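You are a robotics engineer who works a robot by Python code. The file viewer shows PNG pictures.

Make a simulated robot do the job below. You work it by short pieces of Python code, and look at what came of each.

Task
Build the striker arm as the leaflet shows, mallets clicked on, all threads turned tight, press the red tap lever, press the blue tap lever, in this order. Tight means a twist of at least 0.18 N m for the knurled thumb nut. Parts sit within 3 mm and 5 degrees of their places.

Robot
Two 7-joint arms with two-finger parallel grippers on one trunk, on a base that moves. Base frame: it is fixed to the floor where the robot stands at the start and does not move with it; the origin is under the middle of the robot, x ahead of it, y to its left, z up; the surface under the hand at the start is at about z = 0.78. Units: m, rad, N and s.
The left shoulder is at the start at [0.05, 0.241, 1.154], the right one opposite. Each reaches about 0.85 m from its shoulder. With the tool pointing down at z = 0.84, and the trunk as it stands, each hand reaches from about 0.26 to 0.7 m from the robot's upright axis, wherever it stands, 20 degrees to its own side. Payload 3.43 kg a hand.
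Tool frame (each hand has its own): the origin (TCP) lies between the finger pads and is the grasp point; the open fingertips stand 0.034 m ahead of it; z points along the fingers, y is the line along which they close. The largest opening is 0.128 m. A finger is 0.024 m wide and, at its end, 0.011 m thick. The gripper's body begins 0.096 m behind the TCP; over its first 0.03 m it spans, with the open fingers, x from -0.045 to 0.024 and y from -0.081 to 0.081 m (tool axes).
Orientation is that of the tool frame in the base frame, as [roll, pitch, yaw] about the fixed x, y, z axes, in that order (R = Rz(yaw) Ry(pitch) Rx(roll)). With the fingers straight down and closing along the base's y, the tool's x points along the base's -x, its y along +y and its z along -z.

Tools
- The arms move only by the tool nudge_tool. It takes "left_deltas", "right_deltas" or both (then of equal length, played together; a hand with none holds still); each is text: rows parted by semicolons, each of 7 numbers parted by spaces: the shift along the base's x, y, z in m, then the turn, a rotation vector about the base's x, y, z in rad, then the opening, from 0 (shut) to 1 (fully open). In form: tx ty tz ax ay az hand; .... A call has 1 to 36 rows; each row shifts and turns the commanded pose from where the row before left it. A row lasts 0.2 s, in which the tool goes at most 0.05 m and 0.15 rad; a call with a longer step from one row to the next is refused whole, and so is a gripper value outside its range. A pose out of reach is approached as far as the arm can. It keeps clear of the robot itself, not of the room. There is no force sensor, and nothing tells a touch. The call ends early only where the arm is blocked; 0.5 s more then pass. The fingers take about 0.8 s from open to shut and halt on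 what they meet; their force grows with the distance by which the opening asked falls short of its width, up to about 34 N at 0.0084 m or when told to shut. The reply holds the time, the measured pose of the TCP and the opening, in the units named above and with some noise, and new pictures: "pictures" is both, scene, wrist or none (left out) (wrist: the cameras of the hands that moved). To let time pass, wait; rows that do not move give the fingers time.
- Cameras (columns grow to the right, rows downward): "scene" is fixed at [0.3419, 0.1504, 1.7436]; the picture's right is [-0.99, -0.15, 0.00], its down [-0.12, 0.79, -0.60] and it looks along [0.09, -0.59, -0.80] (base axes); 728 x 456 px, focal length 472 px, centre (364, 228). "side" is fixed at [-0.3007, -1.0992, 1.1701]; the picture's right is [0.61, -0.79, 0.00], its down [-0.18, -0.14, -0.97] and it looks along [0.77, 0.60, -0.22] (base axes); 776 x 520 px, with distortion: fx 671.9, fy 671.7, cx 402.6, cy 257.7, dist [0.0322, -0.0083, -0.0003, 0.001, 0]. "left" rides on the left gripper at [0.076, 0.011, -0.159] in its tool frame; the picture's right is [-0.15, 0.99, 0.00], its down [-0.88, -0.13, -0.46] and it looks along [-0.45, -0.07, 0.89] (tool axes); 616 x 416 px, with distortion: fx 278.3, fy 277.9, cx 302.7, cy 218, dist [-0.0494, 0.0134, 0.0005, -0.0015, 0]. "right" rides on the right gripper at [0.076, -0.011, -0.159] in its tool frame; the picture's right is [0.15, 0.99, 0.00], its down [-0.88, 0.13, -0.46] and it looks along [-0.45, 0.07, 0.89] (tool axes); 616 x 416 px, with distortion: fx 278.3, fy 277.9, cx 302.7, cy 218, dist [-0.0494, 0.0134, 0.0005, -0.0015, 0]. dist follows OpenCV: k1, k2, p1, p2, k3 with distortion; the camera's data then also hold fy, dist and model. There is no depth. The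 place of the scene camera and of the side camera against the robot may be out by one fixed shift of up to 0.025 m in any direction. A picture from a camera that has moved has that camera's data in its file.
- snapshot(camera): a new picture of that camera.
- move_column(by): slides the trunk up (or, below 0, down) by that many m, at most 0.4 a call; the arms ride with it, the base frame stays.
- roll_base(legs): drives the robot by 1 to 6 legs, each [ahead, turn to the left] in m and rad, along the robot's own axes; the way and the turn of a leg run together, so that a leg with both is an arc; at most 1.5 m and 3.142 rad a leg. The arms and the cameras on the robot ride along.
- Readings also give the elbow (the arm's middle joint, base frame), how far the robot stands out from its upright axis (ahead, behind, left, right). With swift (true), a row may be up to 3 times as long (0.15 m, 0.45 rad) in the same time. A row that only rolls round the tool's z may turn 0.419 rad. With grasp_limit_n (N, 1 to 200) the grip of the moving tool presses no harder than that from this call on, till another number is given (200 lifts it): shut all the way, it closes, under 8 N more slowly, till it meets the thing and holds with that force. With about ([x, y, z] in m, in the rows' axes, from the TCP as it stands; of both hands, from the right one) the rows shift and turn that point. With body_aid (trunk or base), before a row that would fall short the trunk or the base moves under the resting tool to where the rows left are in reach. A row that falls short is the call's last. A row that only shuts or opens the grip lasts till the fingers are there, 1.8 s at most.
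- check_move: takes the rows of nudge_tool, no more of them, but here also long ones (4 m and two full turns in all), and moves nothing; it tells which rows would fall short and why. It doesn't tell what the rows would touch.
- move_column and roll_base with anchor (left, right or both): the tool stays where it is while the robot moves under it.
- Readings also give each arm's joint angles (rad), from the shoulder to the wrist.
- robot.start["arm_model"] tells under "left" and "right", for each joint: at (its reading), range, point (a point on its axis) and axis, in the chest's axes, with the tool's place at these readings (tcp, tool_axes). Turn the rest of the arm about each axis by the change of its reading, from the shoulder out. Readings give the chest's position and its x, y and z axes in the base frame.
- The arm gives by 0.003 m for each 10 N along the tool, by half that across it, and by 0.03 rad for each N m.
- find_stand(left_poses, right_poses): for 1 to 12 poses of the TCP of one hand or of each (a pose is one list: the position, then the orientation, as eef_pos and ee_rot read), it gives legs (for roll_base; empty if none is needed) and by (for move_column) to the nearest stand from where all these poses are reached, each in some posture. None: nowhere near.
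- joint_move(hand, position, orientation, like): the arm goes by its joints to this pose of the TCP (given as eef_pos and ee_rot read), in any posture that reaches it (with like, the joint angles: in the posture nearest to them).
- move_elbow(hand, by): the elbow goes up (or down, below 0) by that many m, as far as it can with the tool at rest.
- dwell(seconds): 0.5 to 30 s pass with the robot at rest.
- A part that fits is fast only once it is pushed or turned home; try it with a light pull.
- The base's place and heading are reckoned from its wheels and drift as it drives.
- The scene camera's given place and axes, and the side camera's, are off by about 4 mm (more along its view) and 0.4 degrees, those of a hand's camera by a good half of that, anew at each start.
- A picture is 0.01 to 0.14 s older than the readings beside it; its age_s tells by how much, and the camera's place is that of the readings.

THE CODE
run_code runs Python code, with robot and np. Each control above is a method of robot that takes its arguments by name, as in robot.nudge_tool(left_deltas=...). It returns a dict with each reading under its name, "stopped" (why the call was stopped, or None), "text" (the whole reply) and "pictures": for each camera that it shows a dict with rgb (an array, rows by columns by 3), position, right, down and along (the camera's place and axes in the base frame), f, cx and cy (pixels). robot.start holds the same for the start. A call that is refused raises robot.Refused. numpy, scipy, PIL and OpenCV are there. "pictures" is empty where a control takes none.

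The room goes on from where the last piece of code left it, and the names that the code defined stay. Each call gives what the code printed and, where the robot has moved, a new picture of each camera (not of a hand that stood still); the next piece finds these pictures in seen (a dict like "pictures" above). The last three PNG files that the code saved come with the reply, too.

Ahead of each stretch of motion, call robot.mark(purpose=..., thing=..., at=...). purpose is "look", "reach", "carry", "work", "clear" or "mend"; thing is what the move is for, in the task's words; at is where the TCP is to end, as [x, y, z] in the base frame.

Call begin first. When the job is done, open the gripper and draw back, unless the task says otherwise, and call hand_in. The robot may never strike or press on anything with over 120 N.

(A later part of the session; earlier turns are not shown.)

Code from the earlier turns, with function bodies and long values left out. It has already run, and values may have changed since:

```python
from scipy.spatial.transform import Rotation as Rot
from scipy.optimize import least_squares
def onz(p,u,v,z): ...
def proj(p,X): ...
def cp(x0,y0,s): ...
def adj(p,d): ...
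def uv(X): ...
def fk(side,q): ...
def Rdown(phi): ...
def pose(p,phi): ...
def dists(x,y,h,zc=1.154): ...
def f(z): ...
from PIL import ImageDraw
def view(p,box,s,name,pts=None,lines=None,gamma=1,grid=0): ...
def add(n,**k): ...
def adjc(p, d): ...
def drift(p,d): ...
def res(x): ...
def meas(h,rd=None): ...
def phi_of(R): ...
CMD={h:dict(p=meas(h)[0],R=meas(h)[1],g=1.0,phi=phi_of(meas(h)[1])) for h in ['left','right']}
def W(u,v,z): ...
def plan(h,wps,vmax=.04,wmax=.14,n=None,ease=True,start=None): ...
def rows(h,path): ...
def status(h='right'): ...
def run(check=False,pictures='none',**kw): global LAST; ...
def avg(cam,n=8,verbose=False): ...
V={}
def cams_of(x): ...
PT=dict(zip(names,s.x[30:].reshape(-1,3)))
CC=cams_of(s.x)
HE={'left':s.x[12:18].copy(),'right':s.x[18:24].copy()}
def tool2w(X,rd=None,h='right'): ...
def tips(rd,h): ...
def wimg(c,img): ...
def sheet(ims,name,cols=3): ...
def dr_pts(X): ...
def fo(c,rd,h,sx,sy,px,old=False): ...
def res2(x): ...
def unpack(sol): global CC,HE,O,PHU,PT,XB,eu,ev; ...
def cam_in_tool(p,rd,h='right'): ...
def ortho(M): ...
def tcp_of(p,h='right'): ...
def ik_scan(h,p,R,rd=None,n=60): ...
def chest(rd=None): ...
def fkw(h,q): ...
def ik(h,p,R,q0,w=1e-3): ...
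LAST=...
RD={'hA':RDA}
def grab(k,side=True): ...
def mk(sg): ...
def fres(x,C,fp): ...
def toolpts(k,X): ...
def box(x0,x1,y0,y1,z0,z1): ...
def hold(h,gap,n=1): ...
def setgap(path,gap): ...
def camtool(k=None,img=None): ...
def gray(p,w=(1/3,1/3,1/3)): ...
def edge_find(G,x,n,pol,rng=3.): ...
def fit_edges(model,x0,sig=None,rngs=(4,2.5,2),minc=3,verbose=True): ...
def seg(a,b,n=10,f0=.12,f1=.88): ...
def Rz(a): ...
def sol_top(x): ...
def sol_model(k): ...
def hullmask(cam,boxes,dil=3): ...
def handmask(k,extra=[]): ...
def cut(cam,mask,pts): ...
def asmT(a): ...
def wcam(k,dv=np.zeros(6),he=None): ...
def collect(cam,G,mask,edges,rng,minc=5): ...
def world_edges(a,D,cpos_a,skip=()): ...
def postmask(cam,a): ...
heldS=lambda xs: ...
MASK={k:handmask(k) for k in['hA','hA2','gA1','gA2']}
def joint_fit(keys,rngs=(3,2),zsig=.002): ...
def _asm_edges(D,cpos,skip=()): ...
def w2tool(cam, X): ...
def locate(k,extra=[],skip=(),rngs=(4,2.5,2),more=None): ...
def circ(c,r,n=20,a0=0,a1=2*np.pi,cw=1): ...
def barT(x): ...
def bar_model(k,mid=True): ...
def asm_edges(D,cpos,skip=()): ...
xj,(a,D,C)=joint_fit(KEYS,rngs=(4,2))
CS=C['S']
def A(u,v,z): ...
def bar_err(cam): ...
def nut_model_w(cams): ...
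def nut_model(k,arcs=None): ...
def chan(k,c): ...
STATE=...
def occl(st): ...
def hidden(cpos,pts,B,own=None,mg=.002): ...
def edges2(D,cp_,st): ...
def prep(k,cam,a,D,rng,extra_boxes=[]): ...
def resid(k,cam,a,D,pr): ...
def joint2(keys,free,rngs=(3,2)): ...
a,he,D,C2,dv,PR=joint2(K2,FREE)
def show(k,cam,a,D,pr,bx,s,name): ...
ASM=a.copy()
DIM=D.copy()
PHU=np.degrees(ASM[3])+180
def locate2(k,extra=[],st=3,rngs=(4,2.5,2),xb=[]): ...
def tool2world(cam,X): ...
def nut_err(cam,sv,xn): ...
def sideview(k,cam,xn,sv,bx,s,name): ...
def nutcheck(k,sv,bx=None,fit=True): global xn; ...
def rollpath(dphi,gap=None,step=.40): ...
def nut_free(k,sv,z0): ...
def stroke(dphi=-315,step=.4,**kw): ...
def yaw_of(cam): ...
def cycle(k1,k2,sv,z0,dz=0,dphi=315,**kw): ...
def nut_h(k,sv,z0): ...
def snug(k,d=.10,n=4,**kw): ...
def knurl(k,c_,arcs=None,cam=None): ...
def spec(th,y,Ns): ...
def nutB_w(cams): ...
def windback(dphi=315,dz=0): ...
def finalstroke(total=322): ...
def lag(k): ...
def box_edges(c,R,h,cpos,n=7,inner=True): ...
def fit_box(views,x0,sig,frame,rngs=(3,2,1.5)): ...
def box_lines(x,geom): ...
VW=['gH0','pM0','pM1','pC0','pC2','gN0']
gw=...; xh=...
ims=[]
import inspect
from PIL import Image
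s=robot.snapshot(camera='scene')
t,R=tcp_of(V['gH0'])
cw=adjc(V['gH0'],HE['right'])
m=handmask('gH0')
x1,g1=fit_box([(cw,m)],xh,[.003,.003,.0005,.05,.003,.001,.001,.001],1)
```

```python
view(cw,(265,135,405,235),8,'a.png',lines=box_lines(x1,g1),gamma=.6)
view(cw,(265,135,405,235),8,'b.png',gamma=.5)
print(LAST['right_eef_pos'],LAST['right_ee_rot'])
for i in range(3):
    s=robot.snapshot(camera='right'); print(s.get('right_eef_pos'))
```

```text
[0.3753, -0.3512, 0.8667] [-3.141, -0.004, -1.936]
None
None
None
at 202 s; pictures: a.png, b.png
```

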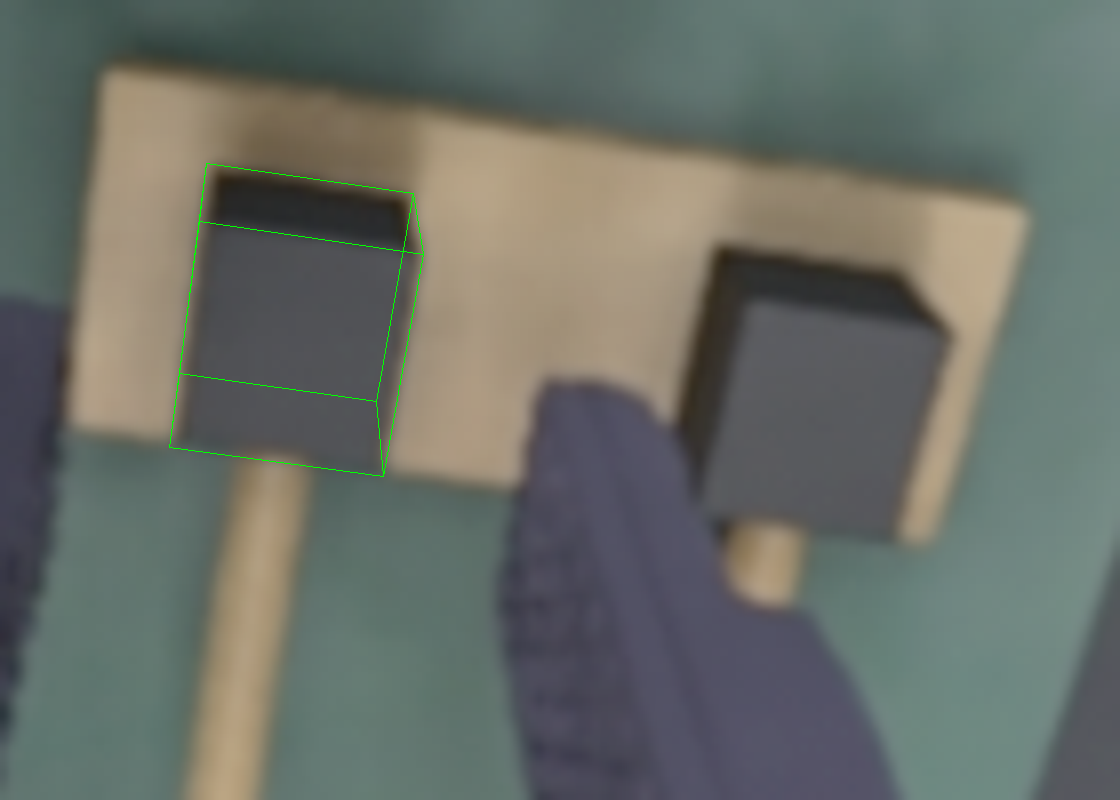

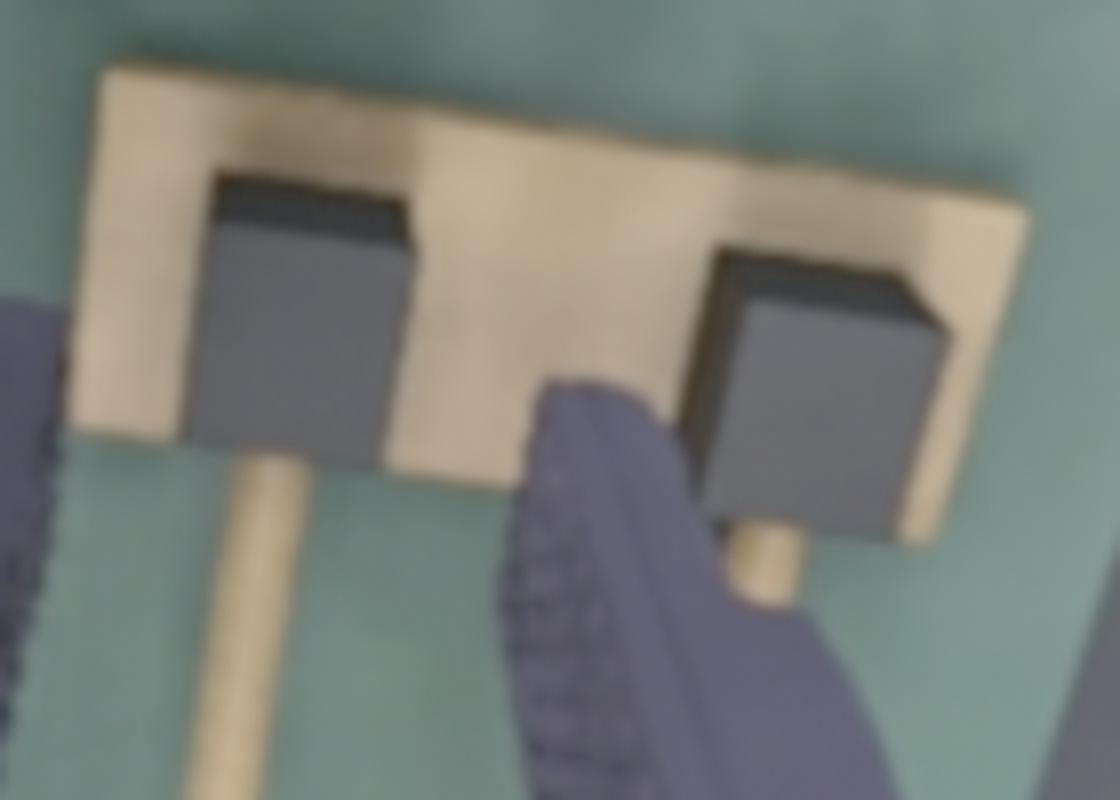

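```python
c=CMD['right']; phm=c['phi']; tx=Rdown(phm)[:,0]
pg=c['p']+tx*0.0016; pg[2]=0.825
robot.mark(purpose='reach',thing='mallet',at=[float(v) for v in pg])
p=setgap(plan('right',[(pg,phm,.040)],vmax=.008),.040)
run(right=p)
grab('gH1')
cw1=adjc(V['gH1'],HE['right']); t,R=tcp_of(V['gH1'])
x2,g2=fit_box([(cw1,handmask('gH1'))],x1,[.003,.003,.0005,.05,.003,.001,.001,.001],1)
print(x2,'tool',R.T@(x2[:3]-t))
view(cw1,(245,150,385,250),8,'a.png',lines=box_lines(x2,g2),gamma=.6)
view(V['gH1_side'],(210,280,330,380),8,'b.png',gamma=.6)
```

```text
!! {"right joints allow a turn about the tool's z of": [1.222, -3.142]}
t 203.9 right pos [ 0.3747 -0.3534  0.8254] uv [ 0.1624 -0.1476  0.8254] err mm [0.3 1.3 0.4] rot err [-0.0024 -0.0008  0.0019] gap 0.04 q [1.587, -0.298, -1.927, 1.22, 1.716, -1.243, 0.216] chest [-0.0171, -0.4742, 1.1588]
gH1 cam-tcp minus reading [-1.11  1.4  -1.4 ] [0.0002 0.0025 0.0008]
  box fit [(49, 0.19)]
[ 0.3739 -0.3525  0.8085  1.1956  0.0087  0.0237  0.0218  0.0214] tool [ 0.0003 -0.0005  0.0155]
at 204 s; pictures: scene, right, side, a.png, b.png
```

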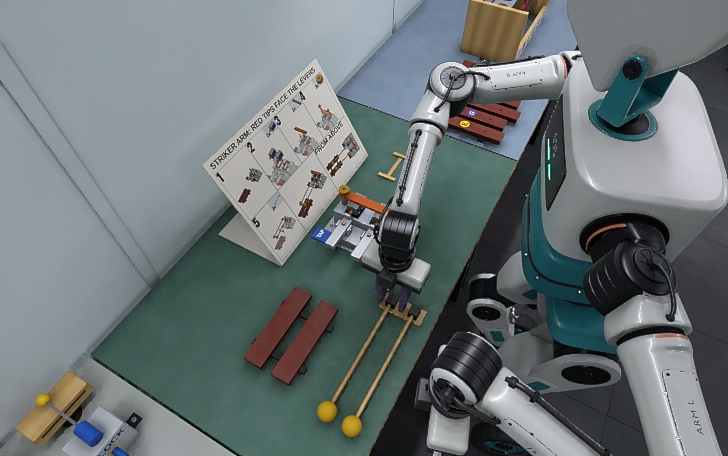

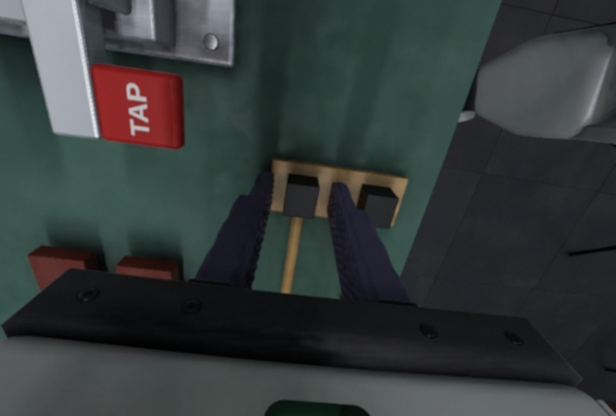

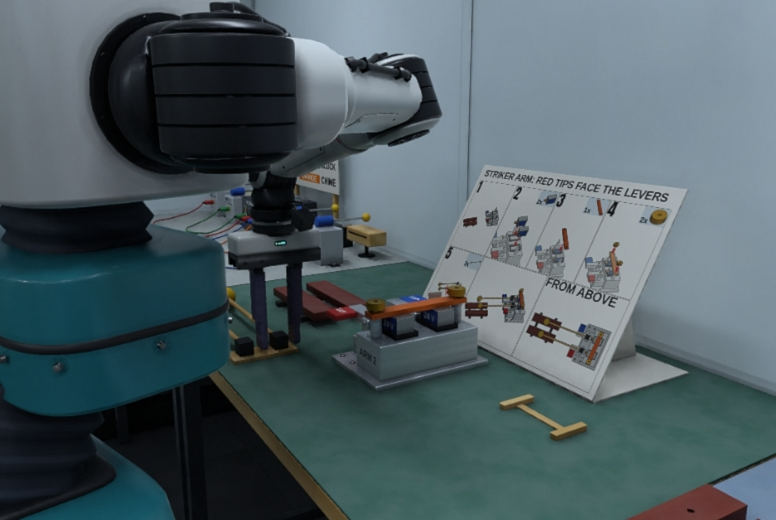

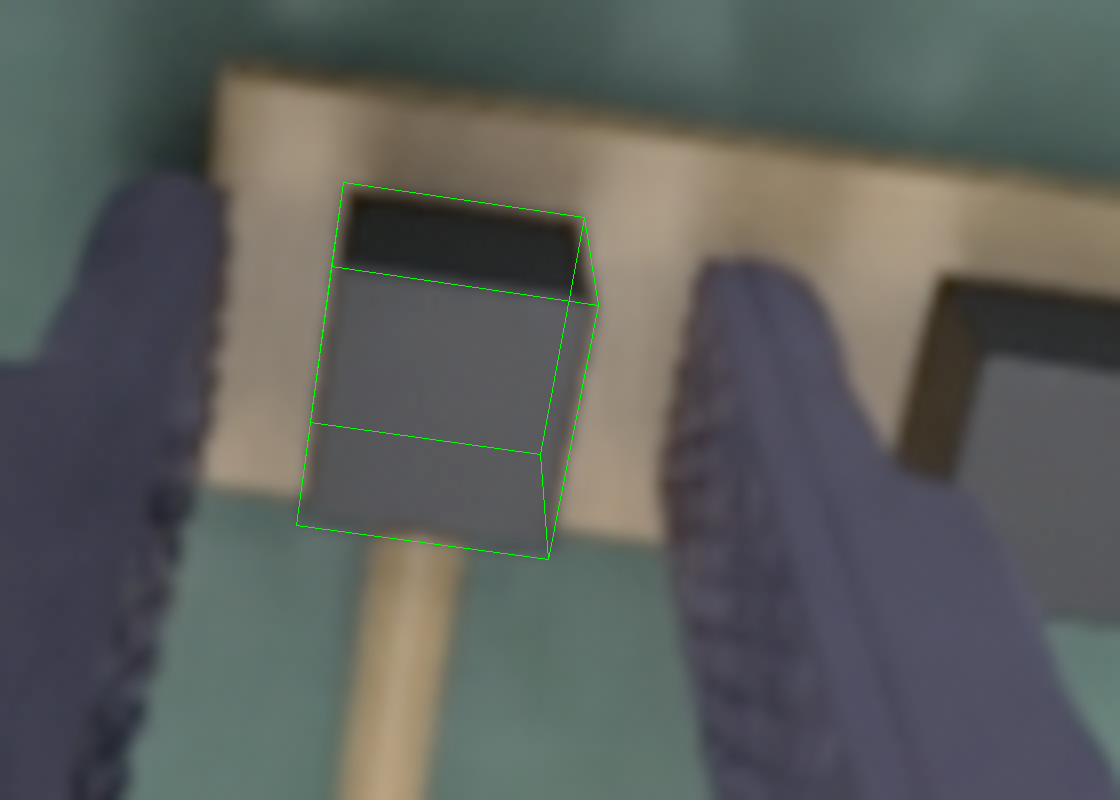

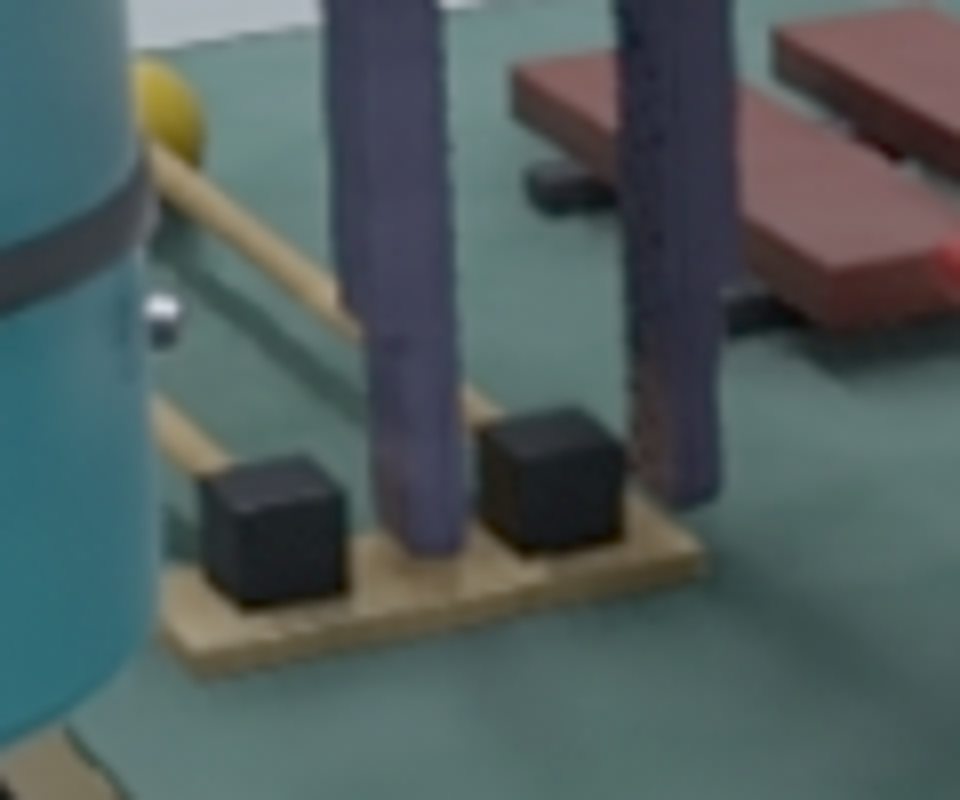

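```python
V['gH1_scene']=avg('scene',6)
run(right=hold('right',0,1))
grab('gH2'); V['gH2_scene']=avg('scene',6)
cw2=adjc(V['gH2'],HE['right'])
view(cw2,(245,150,385,310),6,'a.png',gamma=.5)
view(V['gH2_side'],(210,280,330,380),8,'b.png',gamma=.6)
```

```text
!! {"right joints allow a turn about the tool's z of": [1.396, -3.142]}
t 204.4 right pos [ 0.3747 -0.3533  0.8253] uv [ 0.1625 -0.1476  0.8253] err mm [0.3 1.4 0.3] rot err [-0.0024 -0.0008  0.0019] gap 0.0216 q [1.587, -0.298, -1.927, 1.22, 1.716, -1.243, 0.216] chest [-0.0171, -0.4743, 1.1588]
gH2 cam-tcp minus reading [-1.15  1.34 -1.37] [0.0004 0.0023 0.0005]
at 204 s; pictures: scene, right, side, a.png, b.png
```

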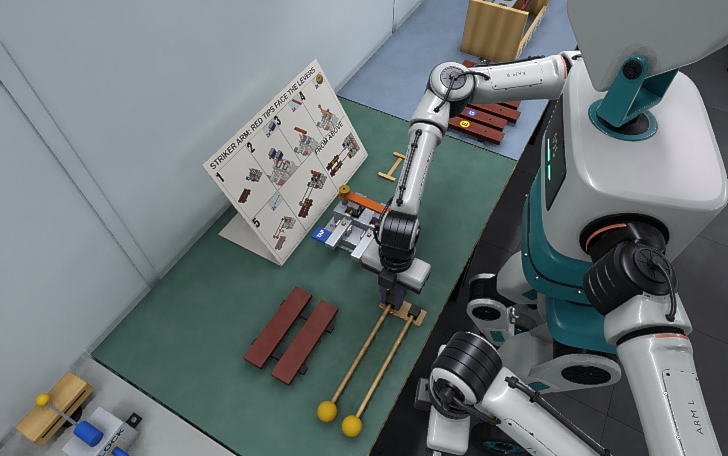

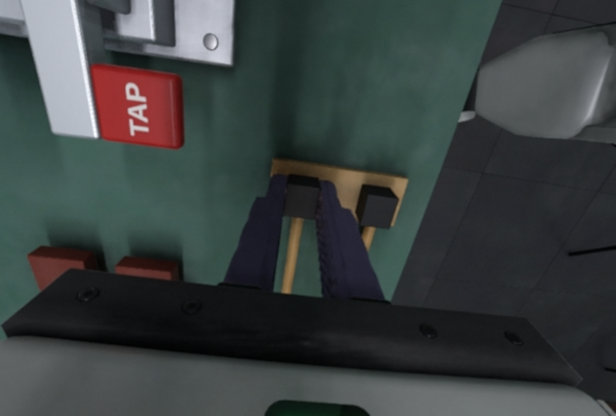

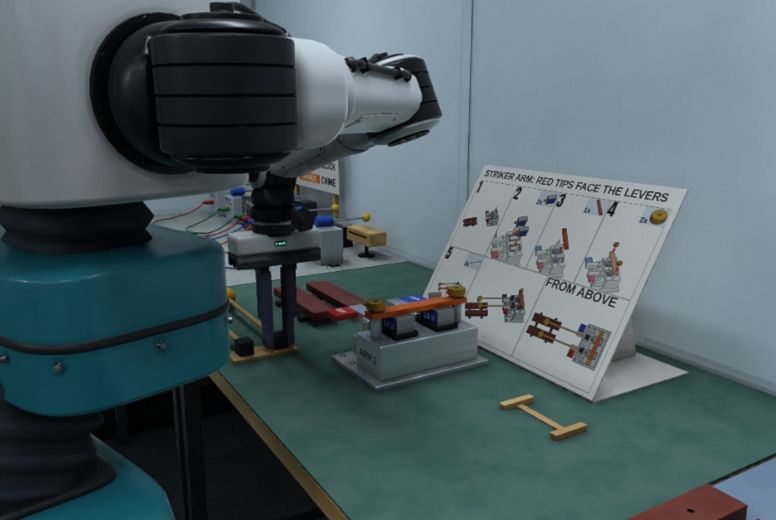

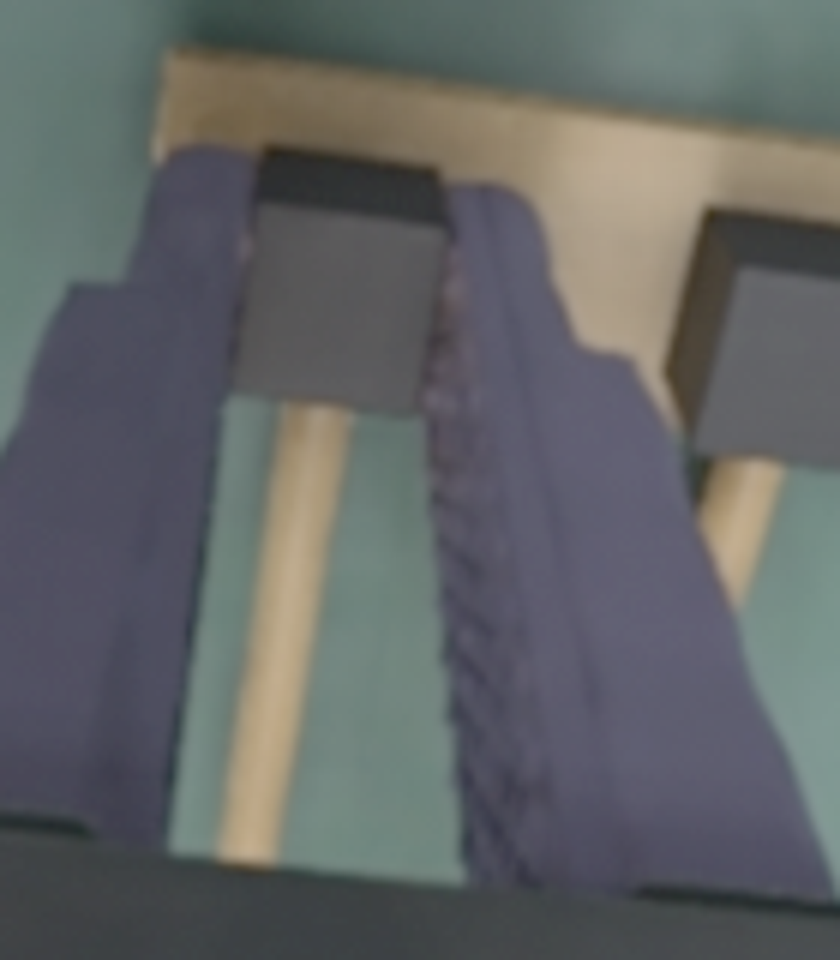

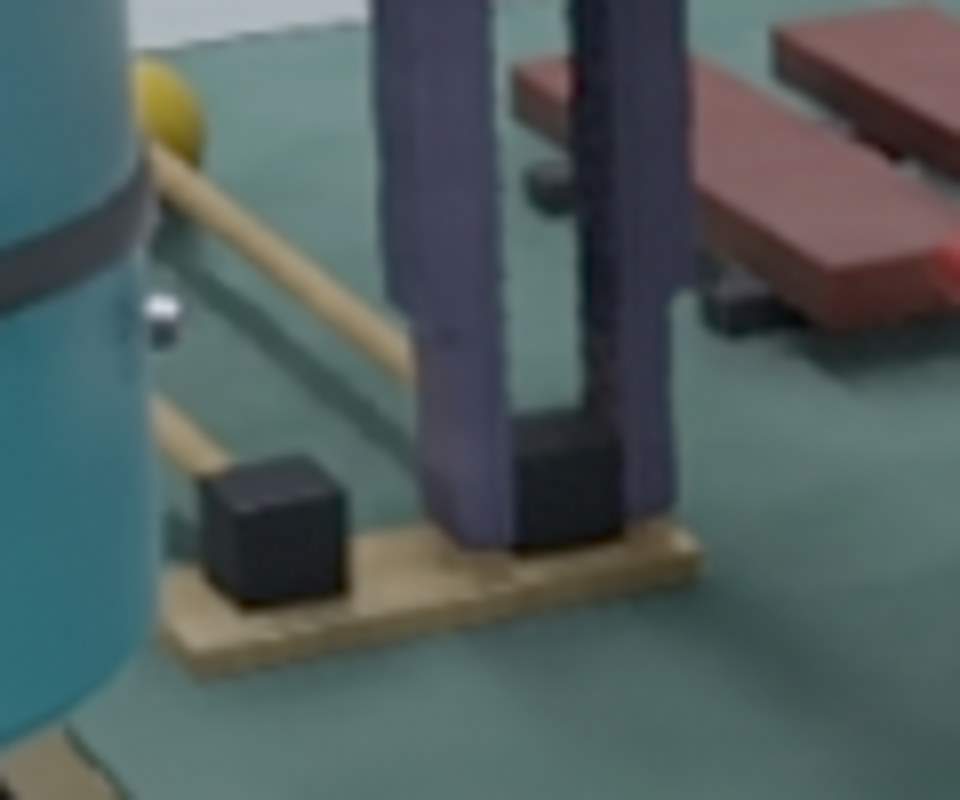

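```python
def ball(img,guess,r=14):
    a=img['rgb'].astype(float); x0,y0=int(guess[0]),int(guess[1])
    sub=a[y0-r:y0+r+1,x0-r:x0+r+1]
    w=np.clip(((sub[...,0]+sub[...,1]*.3)/1.3-sub[...,2]-25)/40,0,1)*(sub[...,0]>sub[...,1]*1.02)
    import cv2
    mk=cv2.morphologyEx((w>.5).astype(np.uint8),cv2.MORPH_OPEN,cv2.getStructuringElement(cv2.MORPH_ELLIPSE,(9,9)))
    n,lab=cv2.connectedComponents(mk); l=lab[r,r] if lab[r,r] else 1
    mk=cv2.dilate((lab==l).astype(np.uint8),np.ones((3,3)))
    w=w*mk; yy,xx=np.mgrid[-r:r+1,-r:r+1]
    return np.array([x0+(w*xx).sum()/w.sum(),y0+(w*yy).sum()/w.sum()]),np.sqrt(w.sum()/np.pi)
print(ball(V['gH1_scene'],(327,411)),ball(V['gH2_scene'],(327,411)),ball(V['gH2_scene'],(352,426)))
c=CMD['right']; pl=c['p'].copy(); pl[2]=0.895
hovB=W(0.0629,0.034,0.905)
robot.mark(purpose='carry',thing='mallet',at=[float(v) for v in W(0.0629,0.034,0.884)])
run(right=setgap(plan('right',[(pl,phm,0)],vmax=.018),0))
grab('gH3'); V['gH3_scene']=avg('scene',6)
cw3=adjc(V['gH3'],HE['right'])
view(cw3,(245,150,385,310),6,'a.png',gamma=.5)
view(V['gH3_side'],(200,230,350,380),6,'b.png',gamma=.6)
```

```text
(array([326.6981, 410.7331]), np.float64(10.431552869247769)) (array([326.694 , 410.7493]), np.float64(10.43375317628558)) (array([351.4679, 425.3093]), np.float64(10.743730013910142))
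!! {"right joints allow a turn about the tool's z of": [1.92, -3.142]}
t 206.0 right pos [ 0.3739 -0.3519  0.8939] uv [ 0.1635 -0.1488  0.8939] err mm [-0.5  2.8 -1.1] rot err [-0.0043 -0.      0.0019] gap 0.0216 q [1.712, -0.271, -1.819, 1.267, 1.792, -1.347, 0.218] chest [-0.0171, -0.4742, 1.1585]
gH3 cam-tcp minus reading [0.74 0.97 0.78] [0.0006 0.0021 0.0006]
at 206 s; pictures: scene, right, side, a.png, b.png
```

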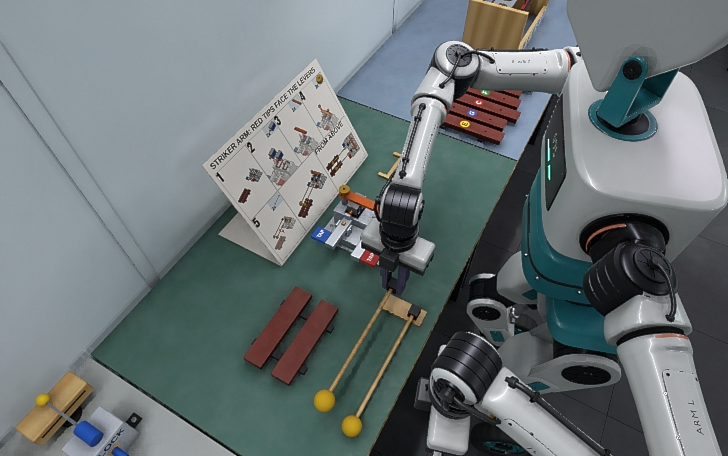

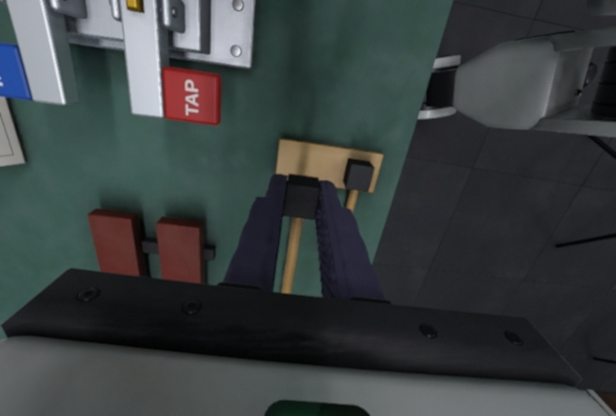

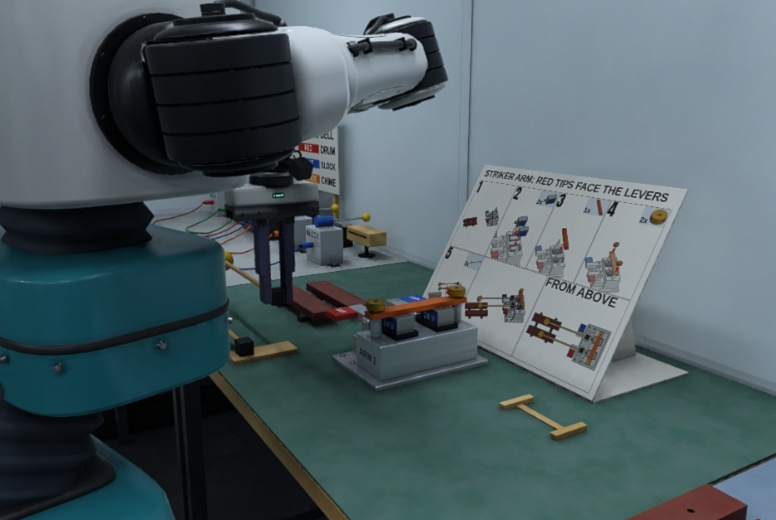

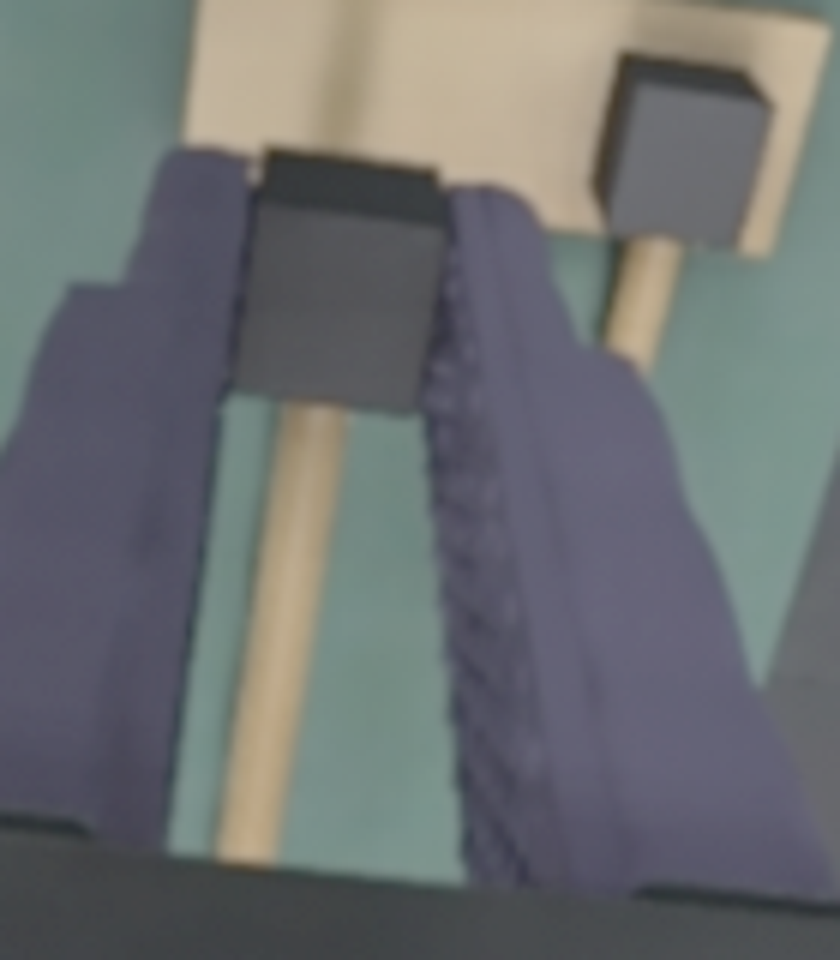

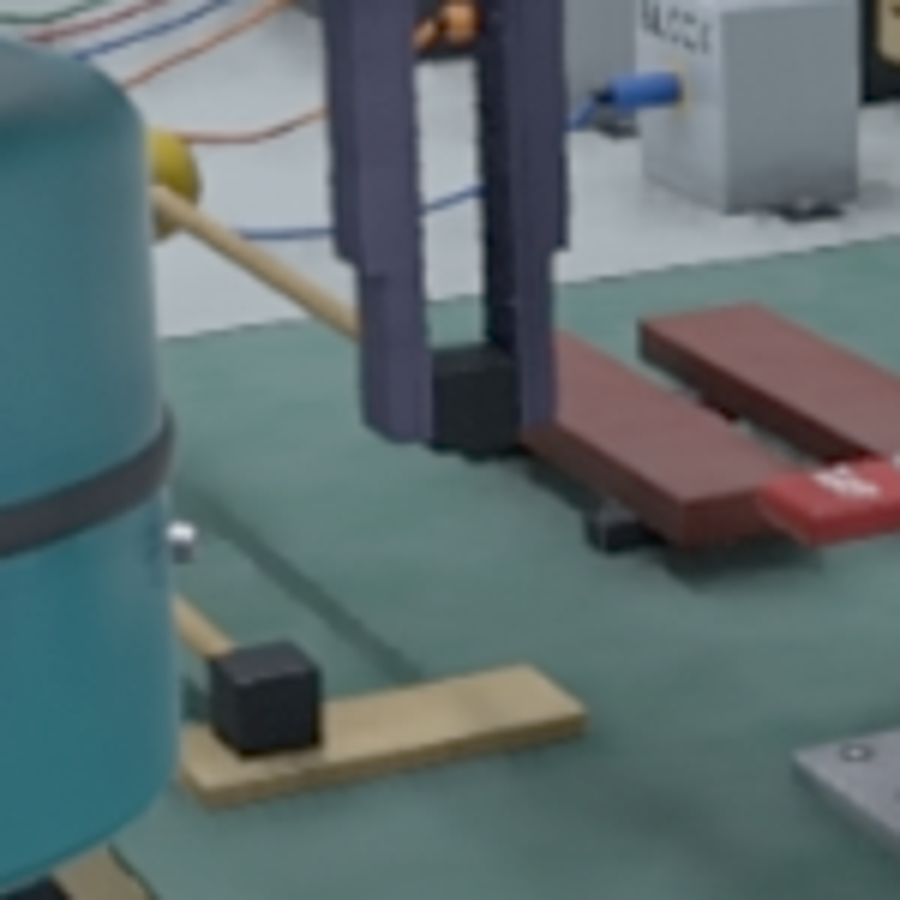

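```python
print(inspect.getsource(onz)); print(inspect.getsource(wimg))
b0,r0=ball(V['gH2_scene'],(327,411)); b1,r1=ball(V['gH3_scene'],(324,401)); print(b0,r0,b1,r1)
sc=CC['scene0']
for z in (0.797,0.80,0.803):
    X=np.ravel(onz(sc,b0,z)); d=np.linalg.norm(X-sc['position']); dep=(X-sc['position'])@np.array(sc['along'])
    dt=tcp_of(V['gH3'])[0]-tcp_of(V['gH2'])[0]
    print(z,X,uv(X),'r',r0*dep/sc['f'],'pred',proj(sc,[X+dt]),dt, 'per 10mm',proj(sc,[X+dt+[0,0,-.01]])-proj(sc,[X+dt]))
# pitch of the level reference
print(RD['gH2']['right_ee_rot'],RD['gH3']['right_ee_rot'])
```

```text
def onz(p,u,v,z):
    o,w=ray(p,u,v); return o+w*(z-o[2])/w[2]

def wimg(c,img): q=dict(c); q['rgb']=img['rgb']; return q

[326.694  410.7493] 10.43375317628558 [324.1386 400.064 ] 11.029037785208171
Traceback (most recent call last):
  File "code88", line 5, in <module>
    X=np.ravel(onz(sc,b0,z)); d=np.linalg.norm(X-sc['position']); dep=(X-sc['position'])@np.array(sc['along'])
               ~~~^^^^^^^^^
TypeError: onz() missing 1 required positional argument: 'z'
at 206 s; pictures: none, as the robot has not moved
```

```python
for z in (0.797,0.80,0.803):
    X=np.ravel(onz(sc,*b0,z)); dep=(X-sc['position'])@np.array(sc['along'])
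    dt=tcp_of(V['gH3'])[0]-tcp_of(V['gH2'])[0]
    print(z,X,uv(X),'r',r0*dep/sc['f'],'pred',proj(sc,[X+dt]),dt, 'per 10mm',proj(sc,[X+dt+[0,0,-.01]])-proj(sc,[X+dt]))
print(RD['gH2']['right_ee_rot'],RD['gH3']['right_ee_rot'])
Xb=np.ravel(onz(sc,*b0,0.80))
view(wimg(CS,V['gH2_side']),(215,275,255,315),16,'a.png',pts=[Xb],gamma=.7)
view(wimg(CS,V['gH3_side']),(215,240,255,280),16,'b.png',pts=[Xb+dt],gamma=.7)
view(wimg(sc,V['gH2_scene']),(305,385,375,445),12,'c.png',pts=[Xb])
```

```text
0.797 [ 0.4729 -0.1011  0.797 ] [ 0.4331 -0.1468  0.797 ] r 0.019989109221863883 pred [[323.4989 399.8749]] [0.0011 0.001  0.0708] per 10mm [[0.378  1.6933]]
0.8 [ 0.4725 -0.1003  0.8   ] [ 0.4337 -0.1474  0.8   ] r 0.01992492702384759 pred [[323.4879 399.8375]] [0.0011 0.001  0.0708] per 10mm [[0.3794 1.6994]]
0.803 [ 0.4722 -0.0995  0.803 ] [ 0.4343 -0.148   0.803 ] r 0.0198607448258313 pred [[323.4768 399.7998]] [0.0011 0.001  0.0708] per 10mm [[0.3808 1.7056]]
[-3.14, -0.002, -1.939] [-3.14, -0.004, -1.939]
at 206 s; pictures: a.png, b.png, c.png
```

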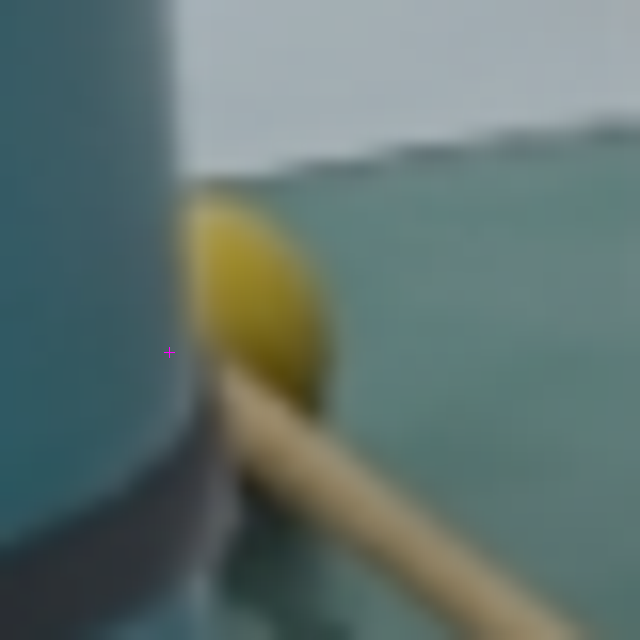

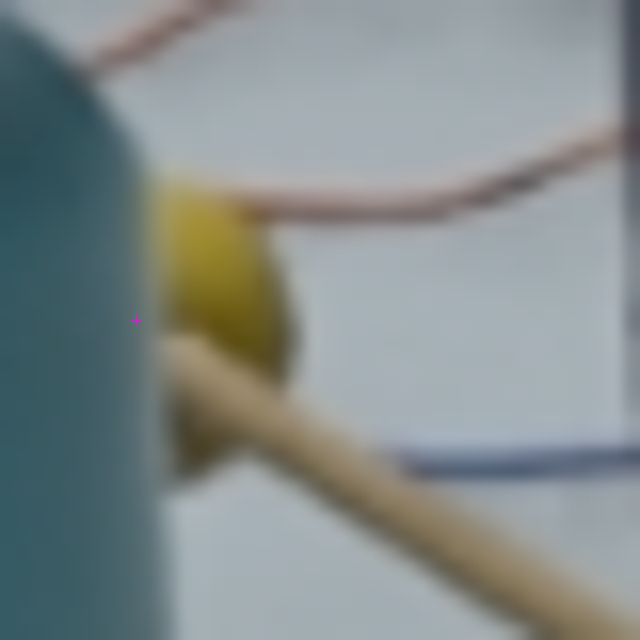

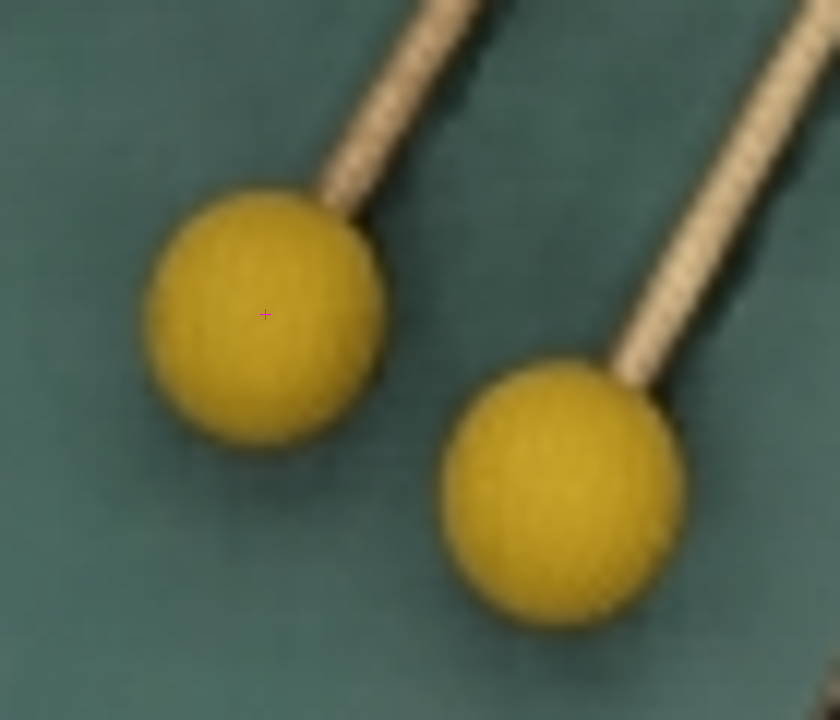

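```python
hovB=W(0.0629,0.034,0.928)-np.array([.0004,.0015,0])
p=setgap(plan('right',[(W(0.135,-0.10,0.922),phm,0),(hovB,PHU,0)],vmax=.03),0)
run(right=p,check=True)
run(right=p)
grab('hB'); V['hB_scene']=avg('scene',6)
Image.fromarray(V['hB']['rgb']).resize((1232,832),Image.LANCZOS).save('a.png')
```

```text
9 rows: every row is in reach
!! {"right joints allow a turn about the tool's z of": [3.316, -2.618]}
t 208.2 right pos [ 0.5101 -0.5127  0.9284] uv [0.0626 0.0361 0.9284] err mm [2.2 0.4 0.4] rot err [-0.0028 -0.0017 -0.0008] gap 0.0216 q [1.723, 0.072, -1.808, 1.134, 1.803, -1.433, -0.248] chest [-0.017, -0.4743, 1.1585]
hB cam-tcp minus reading [-1.95  1.81 -0.09] [ 0.0038 -0.0004  0.0012]
at 208 s; pictures: scene, right, side, a.png
```

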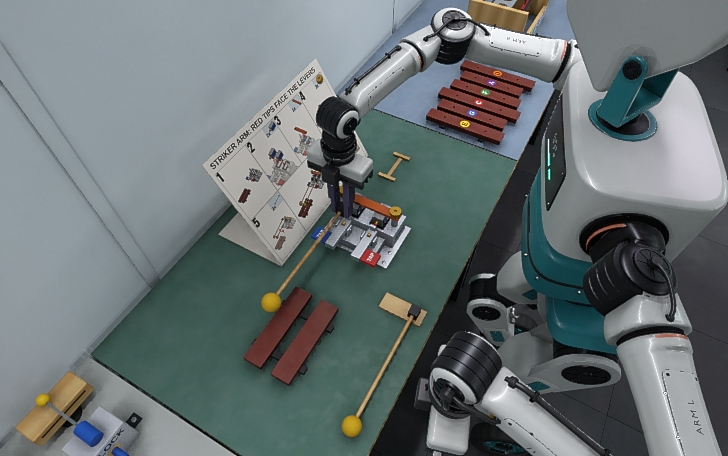

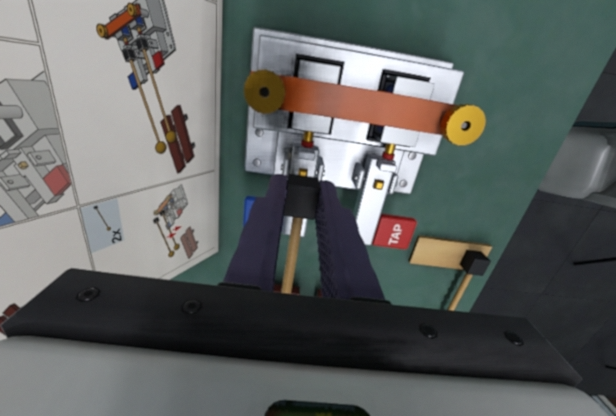

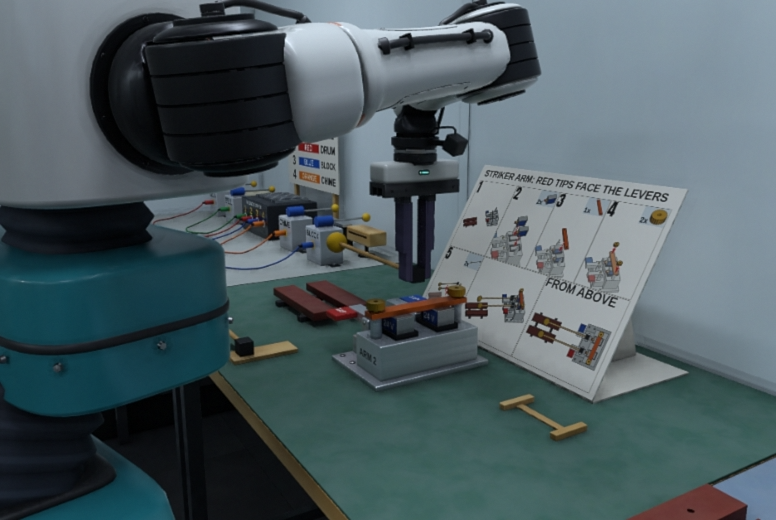

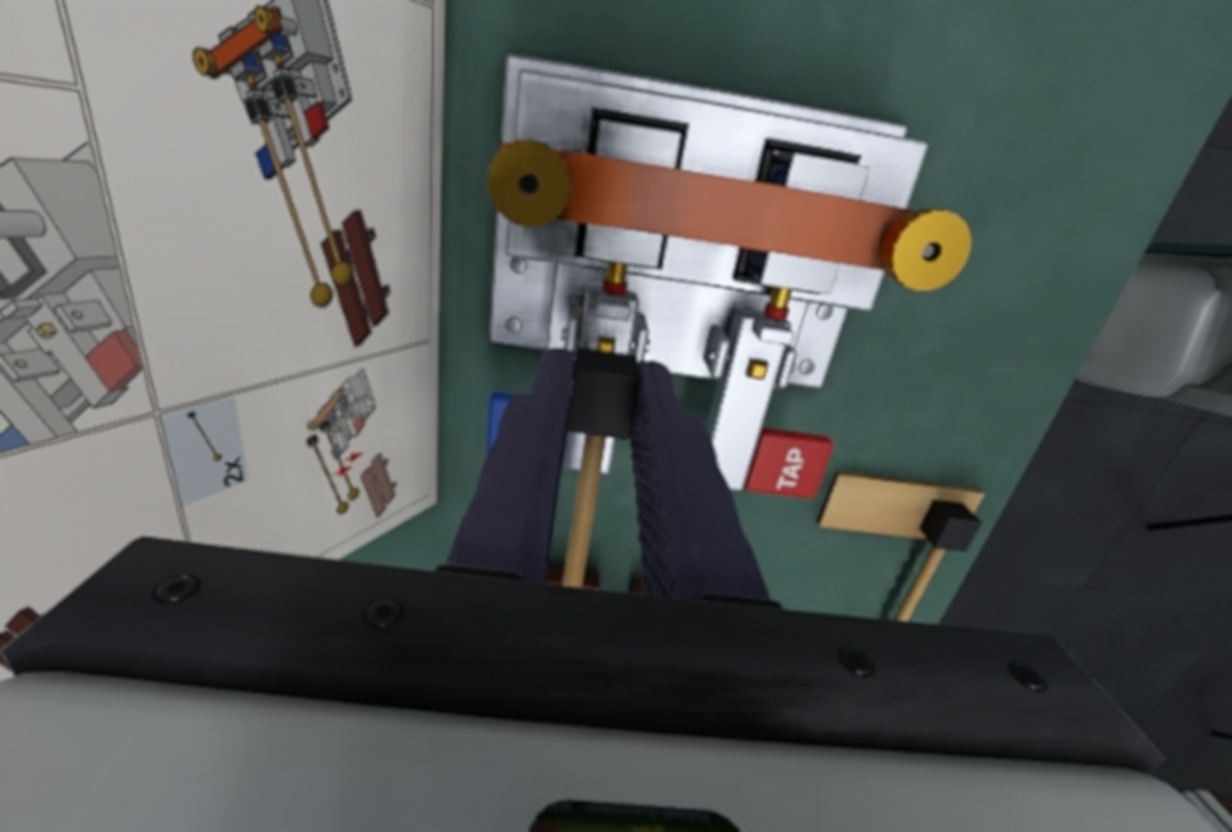

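```python
print(DIM)
# hub in the tool frame
hb=box(-.013,.013,-.0115,.0115,.014,.040); sh=box(-.3,-.01,-.005,.005,.02,.034)
xbn=[(-.018,.018,s*.068-.018,s*.068+.018,.03,.053) for s in(1,-1)]
cB=locate2('hB',extra=[hb,sh],st=3,xb=xbn)
pegs=[[A(.0629+a*.004,s*.034+b*.004,z) for a,b in((-1,-1),(-1,1),(1,1),(1,-1),(-1,-1))] for s in(1,-1) for z in(.008,.0135)]
view(cB,(270,130,410,230),9,'a.png',lines=[np.array(p_) for p_ in pegs])
view(cB,(270,130,410,230),9,'b.png',gamma=1.3)
print(w2tool(cB,A(.0629,.034,.0135)), np.degrees(yaw_of(cB))%360, PHU)
```

```text
{'Lo': np.float64(0.027563933463313872), 'Wo': np.float64(0.018551723501141718), 'Li': np.float64(0.02361175991394777), 'Wi': np.float64(0.014659269030014176), 'h': np.float64(0.006756149161021949), 'vp': np.float64(0.03392339813767977), 'ub': np.float64(-0.036077411666105896), 'vb': np.float64(0.0809425874469794), 'upl': np.float64(-0.046043242183373724), 'vpl': np.float64(0.09363315652988964), 'zpl': np.float64(-0.05081174160541714), 'bias': np.float64(0.3621330413656908), 'upf': np.float64(0.08760786989954045), 'ubf': np.float64(0.031736355475212655), 'upg': np.float64(0.06292372229180326), 'hpg': np.float64(0.004089669233358152), 'zl': np.float64(0.008159525016230336), 'zp': np.float64(0.01317750901902265), 'bu': np.float64(-0.00196858794301205), 'bv': np.float64(0.001425781403538035), 'byaw': np.float64(0.00023828472404645125), 'bz': np.float64(0.03421536205591641), 'bw': np.float64(0.010503674292250851), 'bl': np.float64(0.07992032130169874), 'vpg': np.float64(0.03395854682995695)}
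hB n 104 sd 0.65 corr [ 0.0002 -0.0039 -0.0012  0.0061 -0.0026 -0.0019]
[[-0.0013  0.0015  0.0756]] 248.807581554825 248.89494827593063
at 208 s; pictures: a.png, b.png
```

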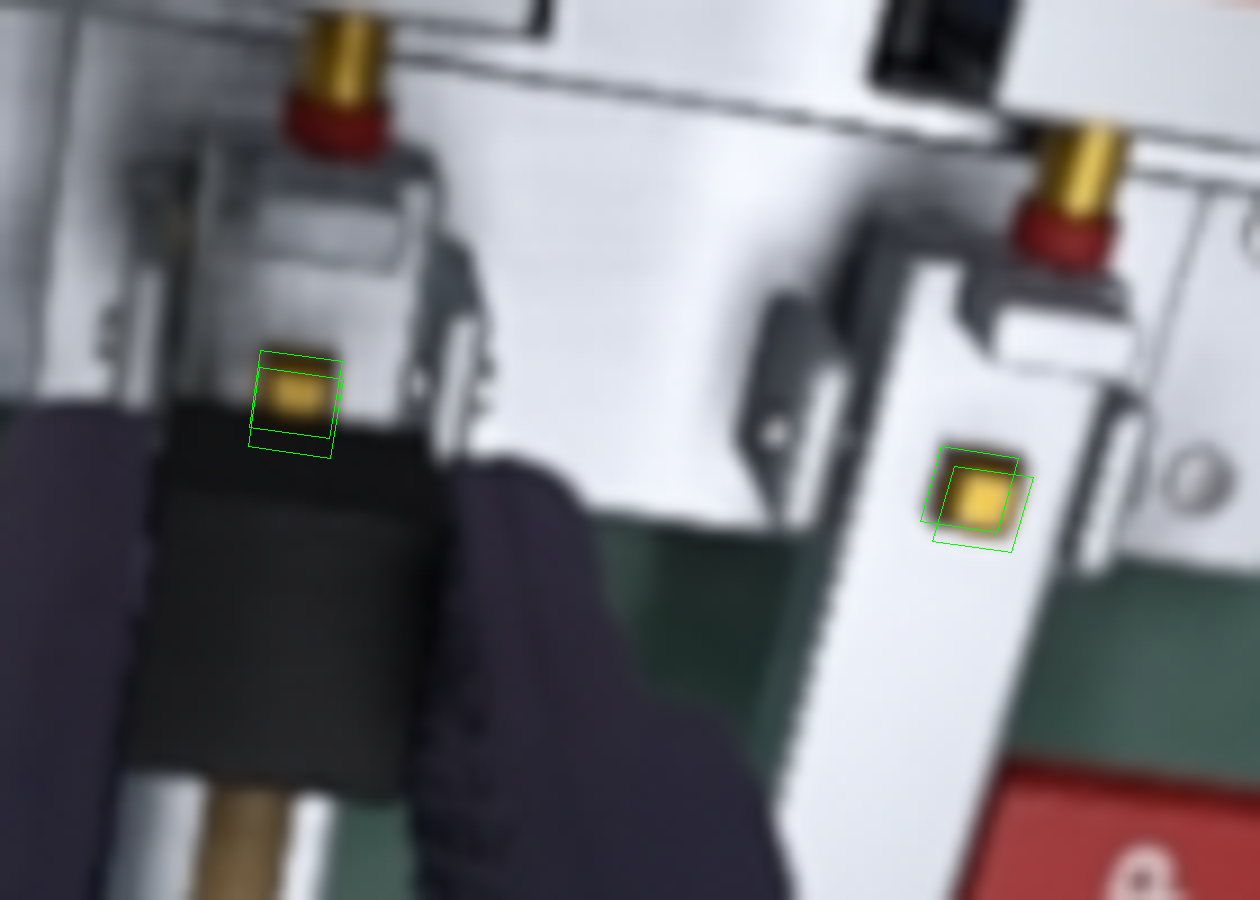

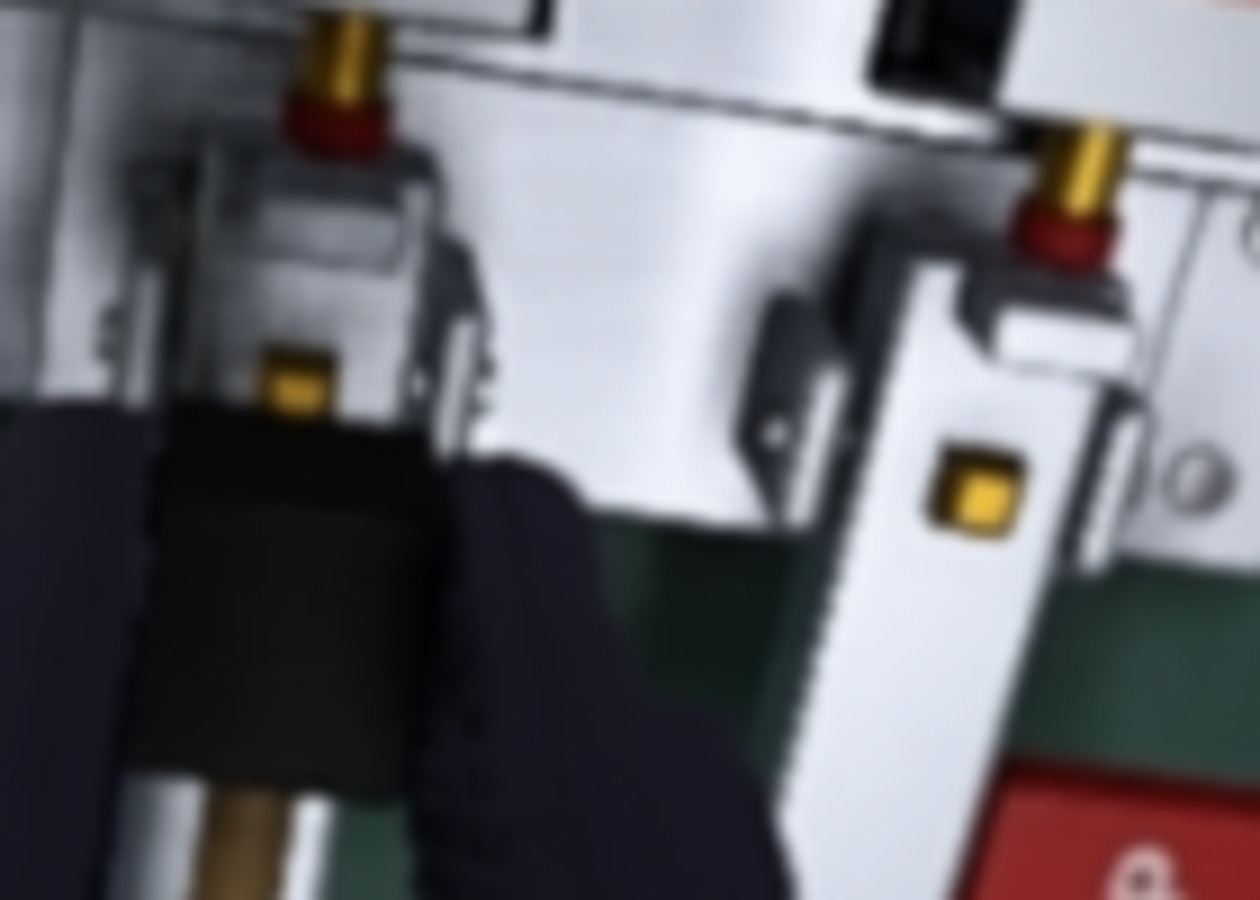

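```python
def overlay(k,boxx,s,name):
    cam=C[k]; M_,o_=asmT(ASM); cp_,(t,nn,ok,bz)=PR[k]
    E=edges2(DIM,cp_,STATE[k])
    im=view(cam,boxx,s,None,lines=[pts@M_.T+o_ for nm,pts,bd,ch,own in E])
    d=ImageDraw.Draw(im)
    for q in t[ok]:
        x,y=(q[0]-boxx[0]+.5)*s-.5,(q[1]-boxx[1]+.5)*s-.5; d.ellipse([x-2,y-2,x+2,y+2],fill=(255,0,0))
    im.save(name)
overlay('hB',(235,15,495,215),5,'a.png')
```

```text
at 208 s; pictures: a.png
```

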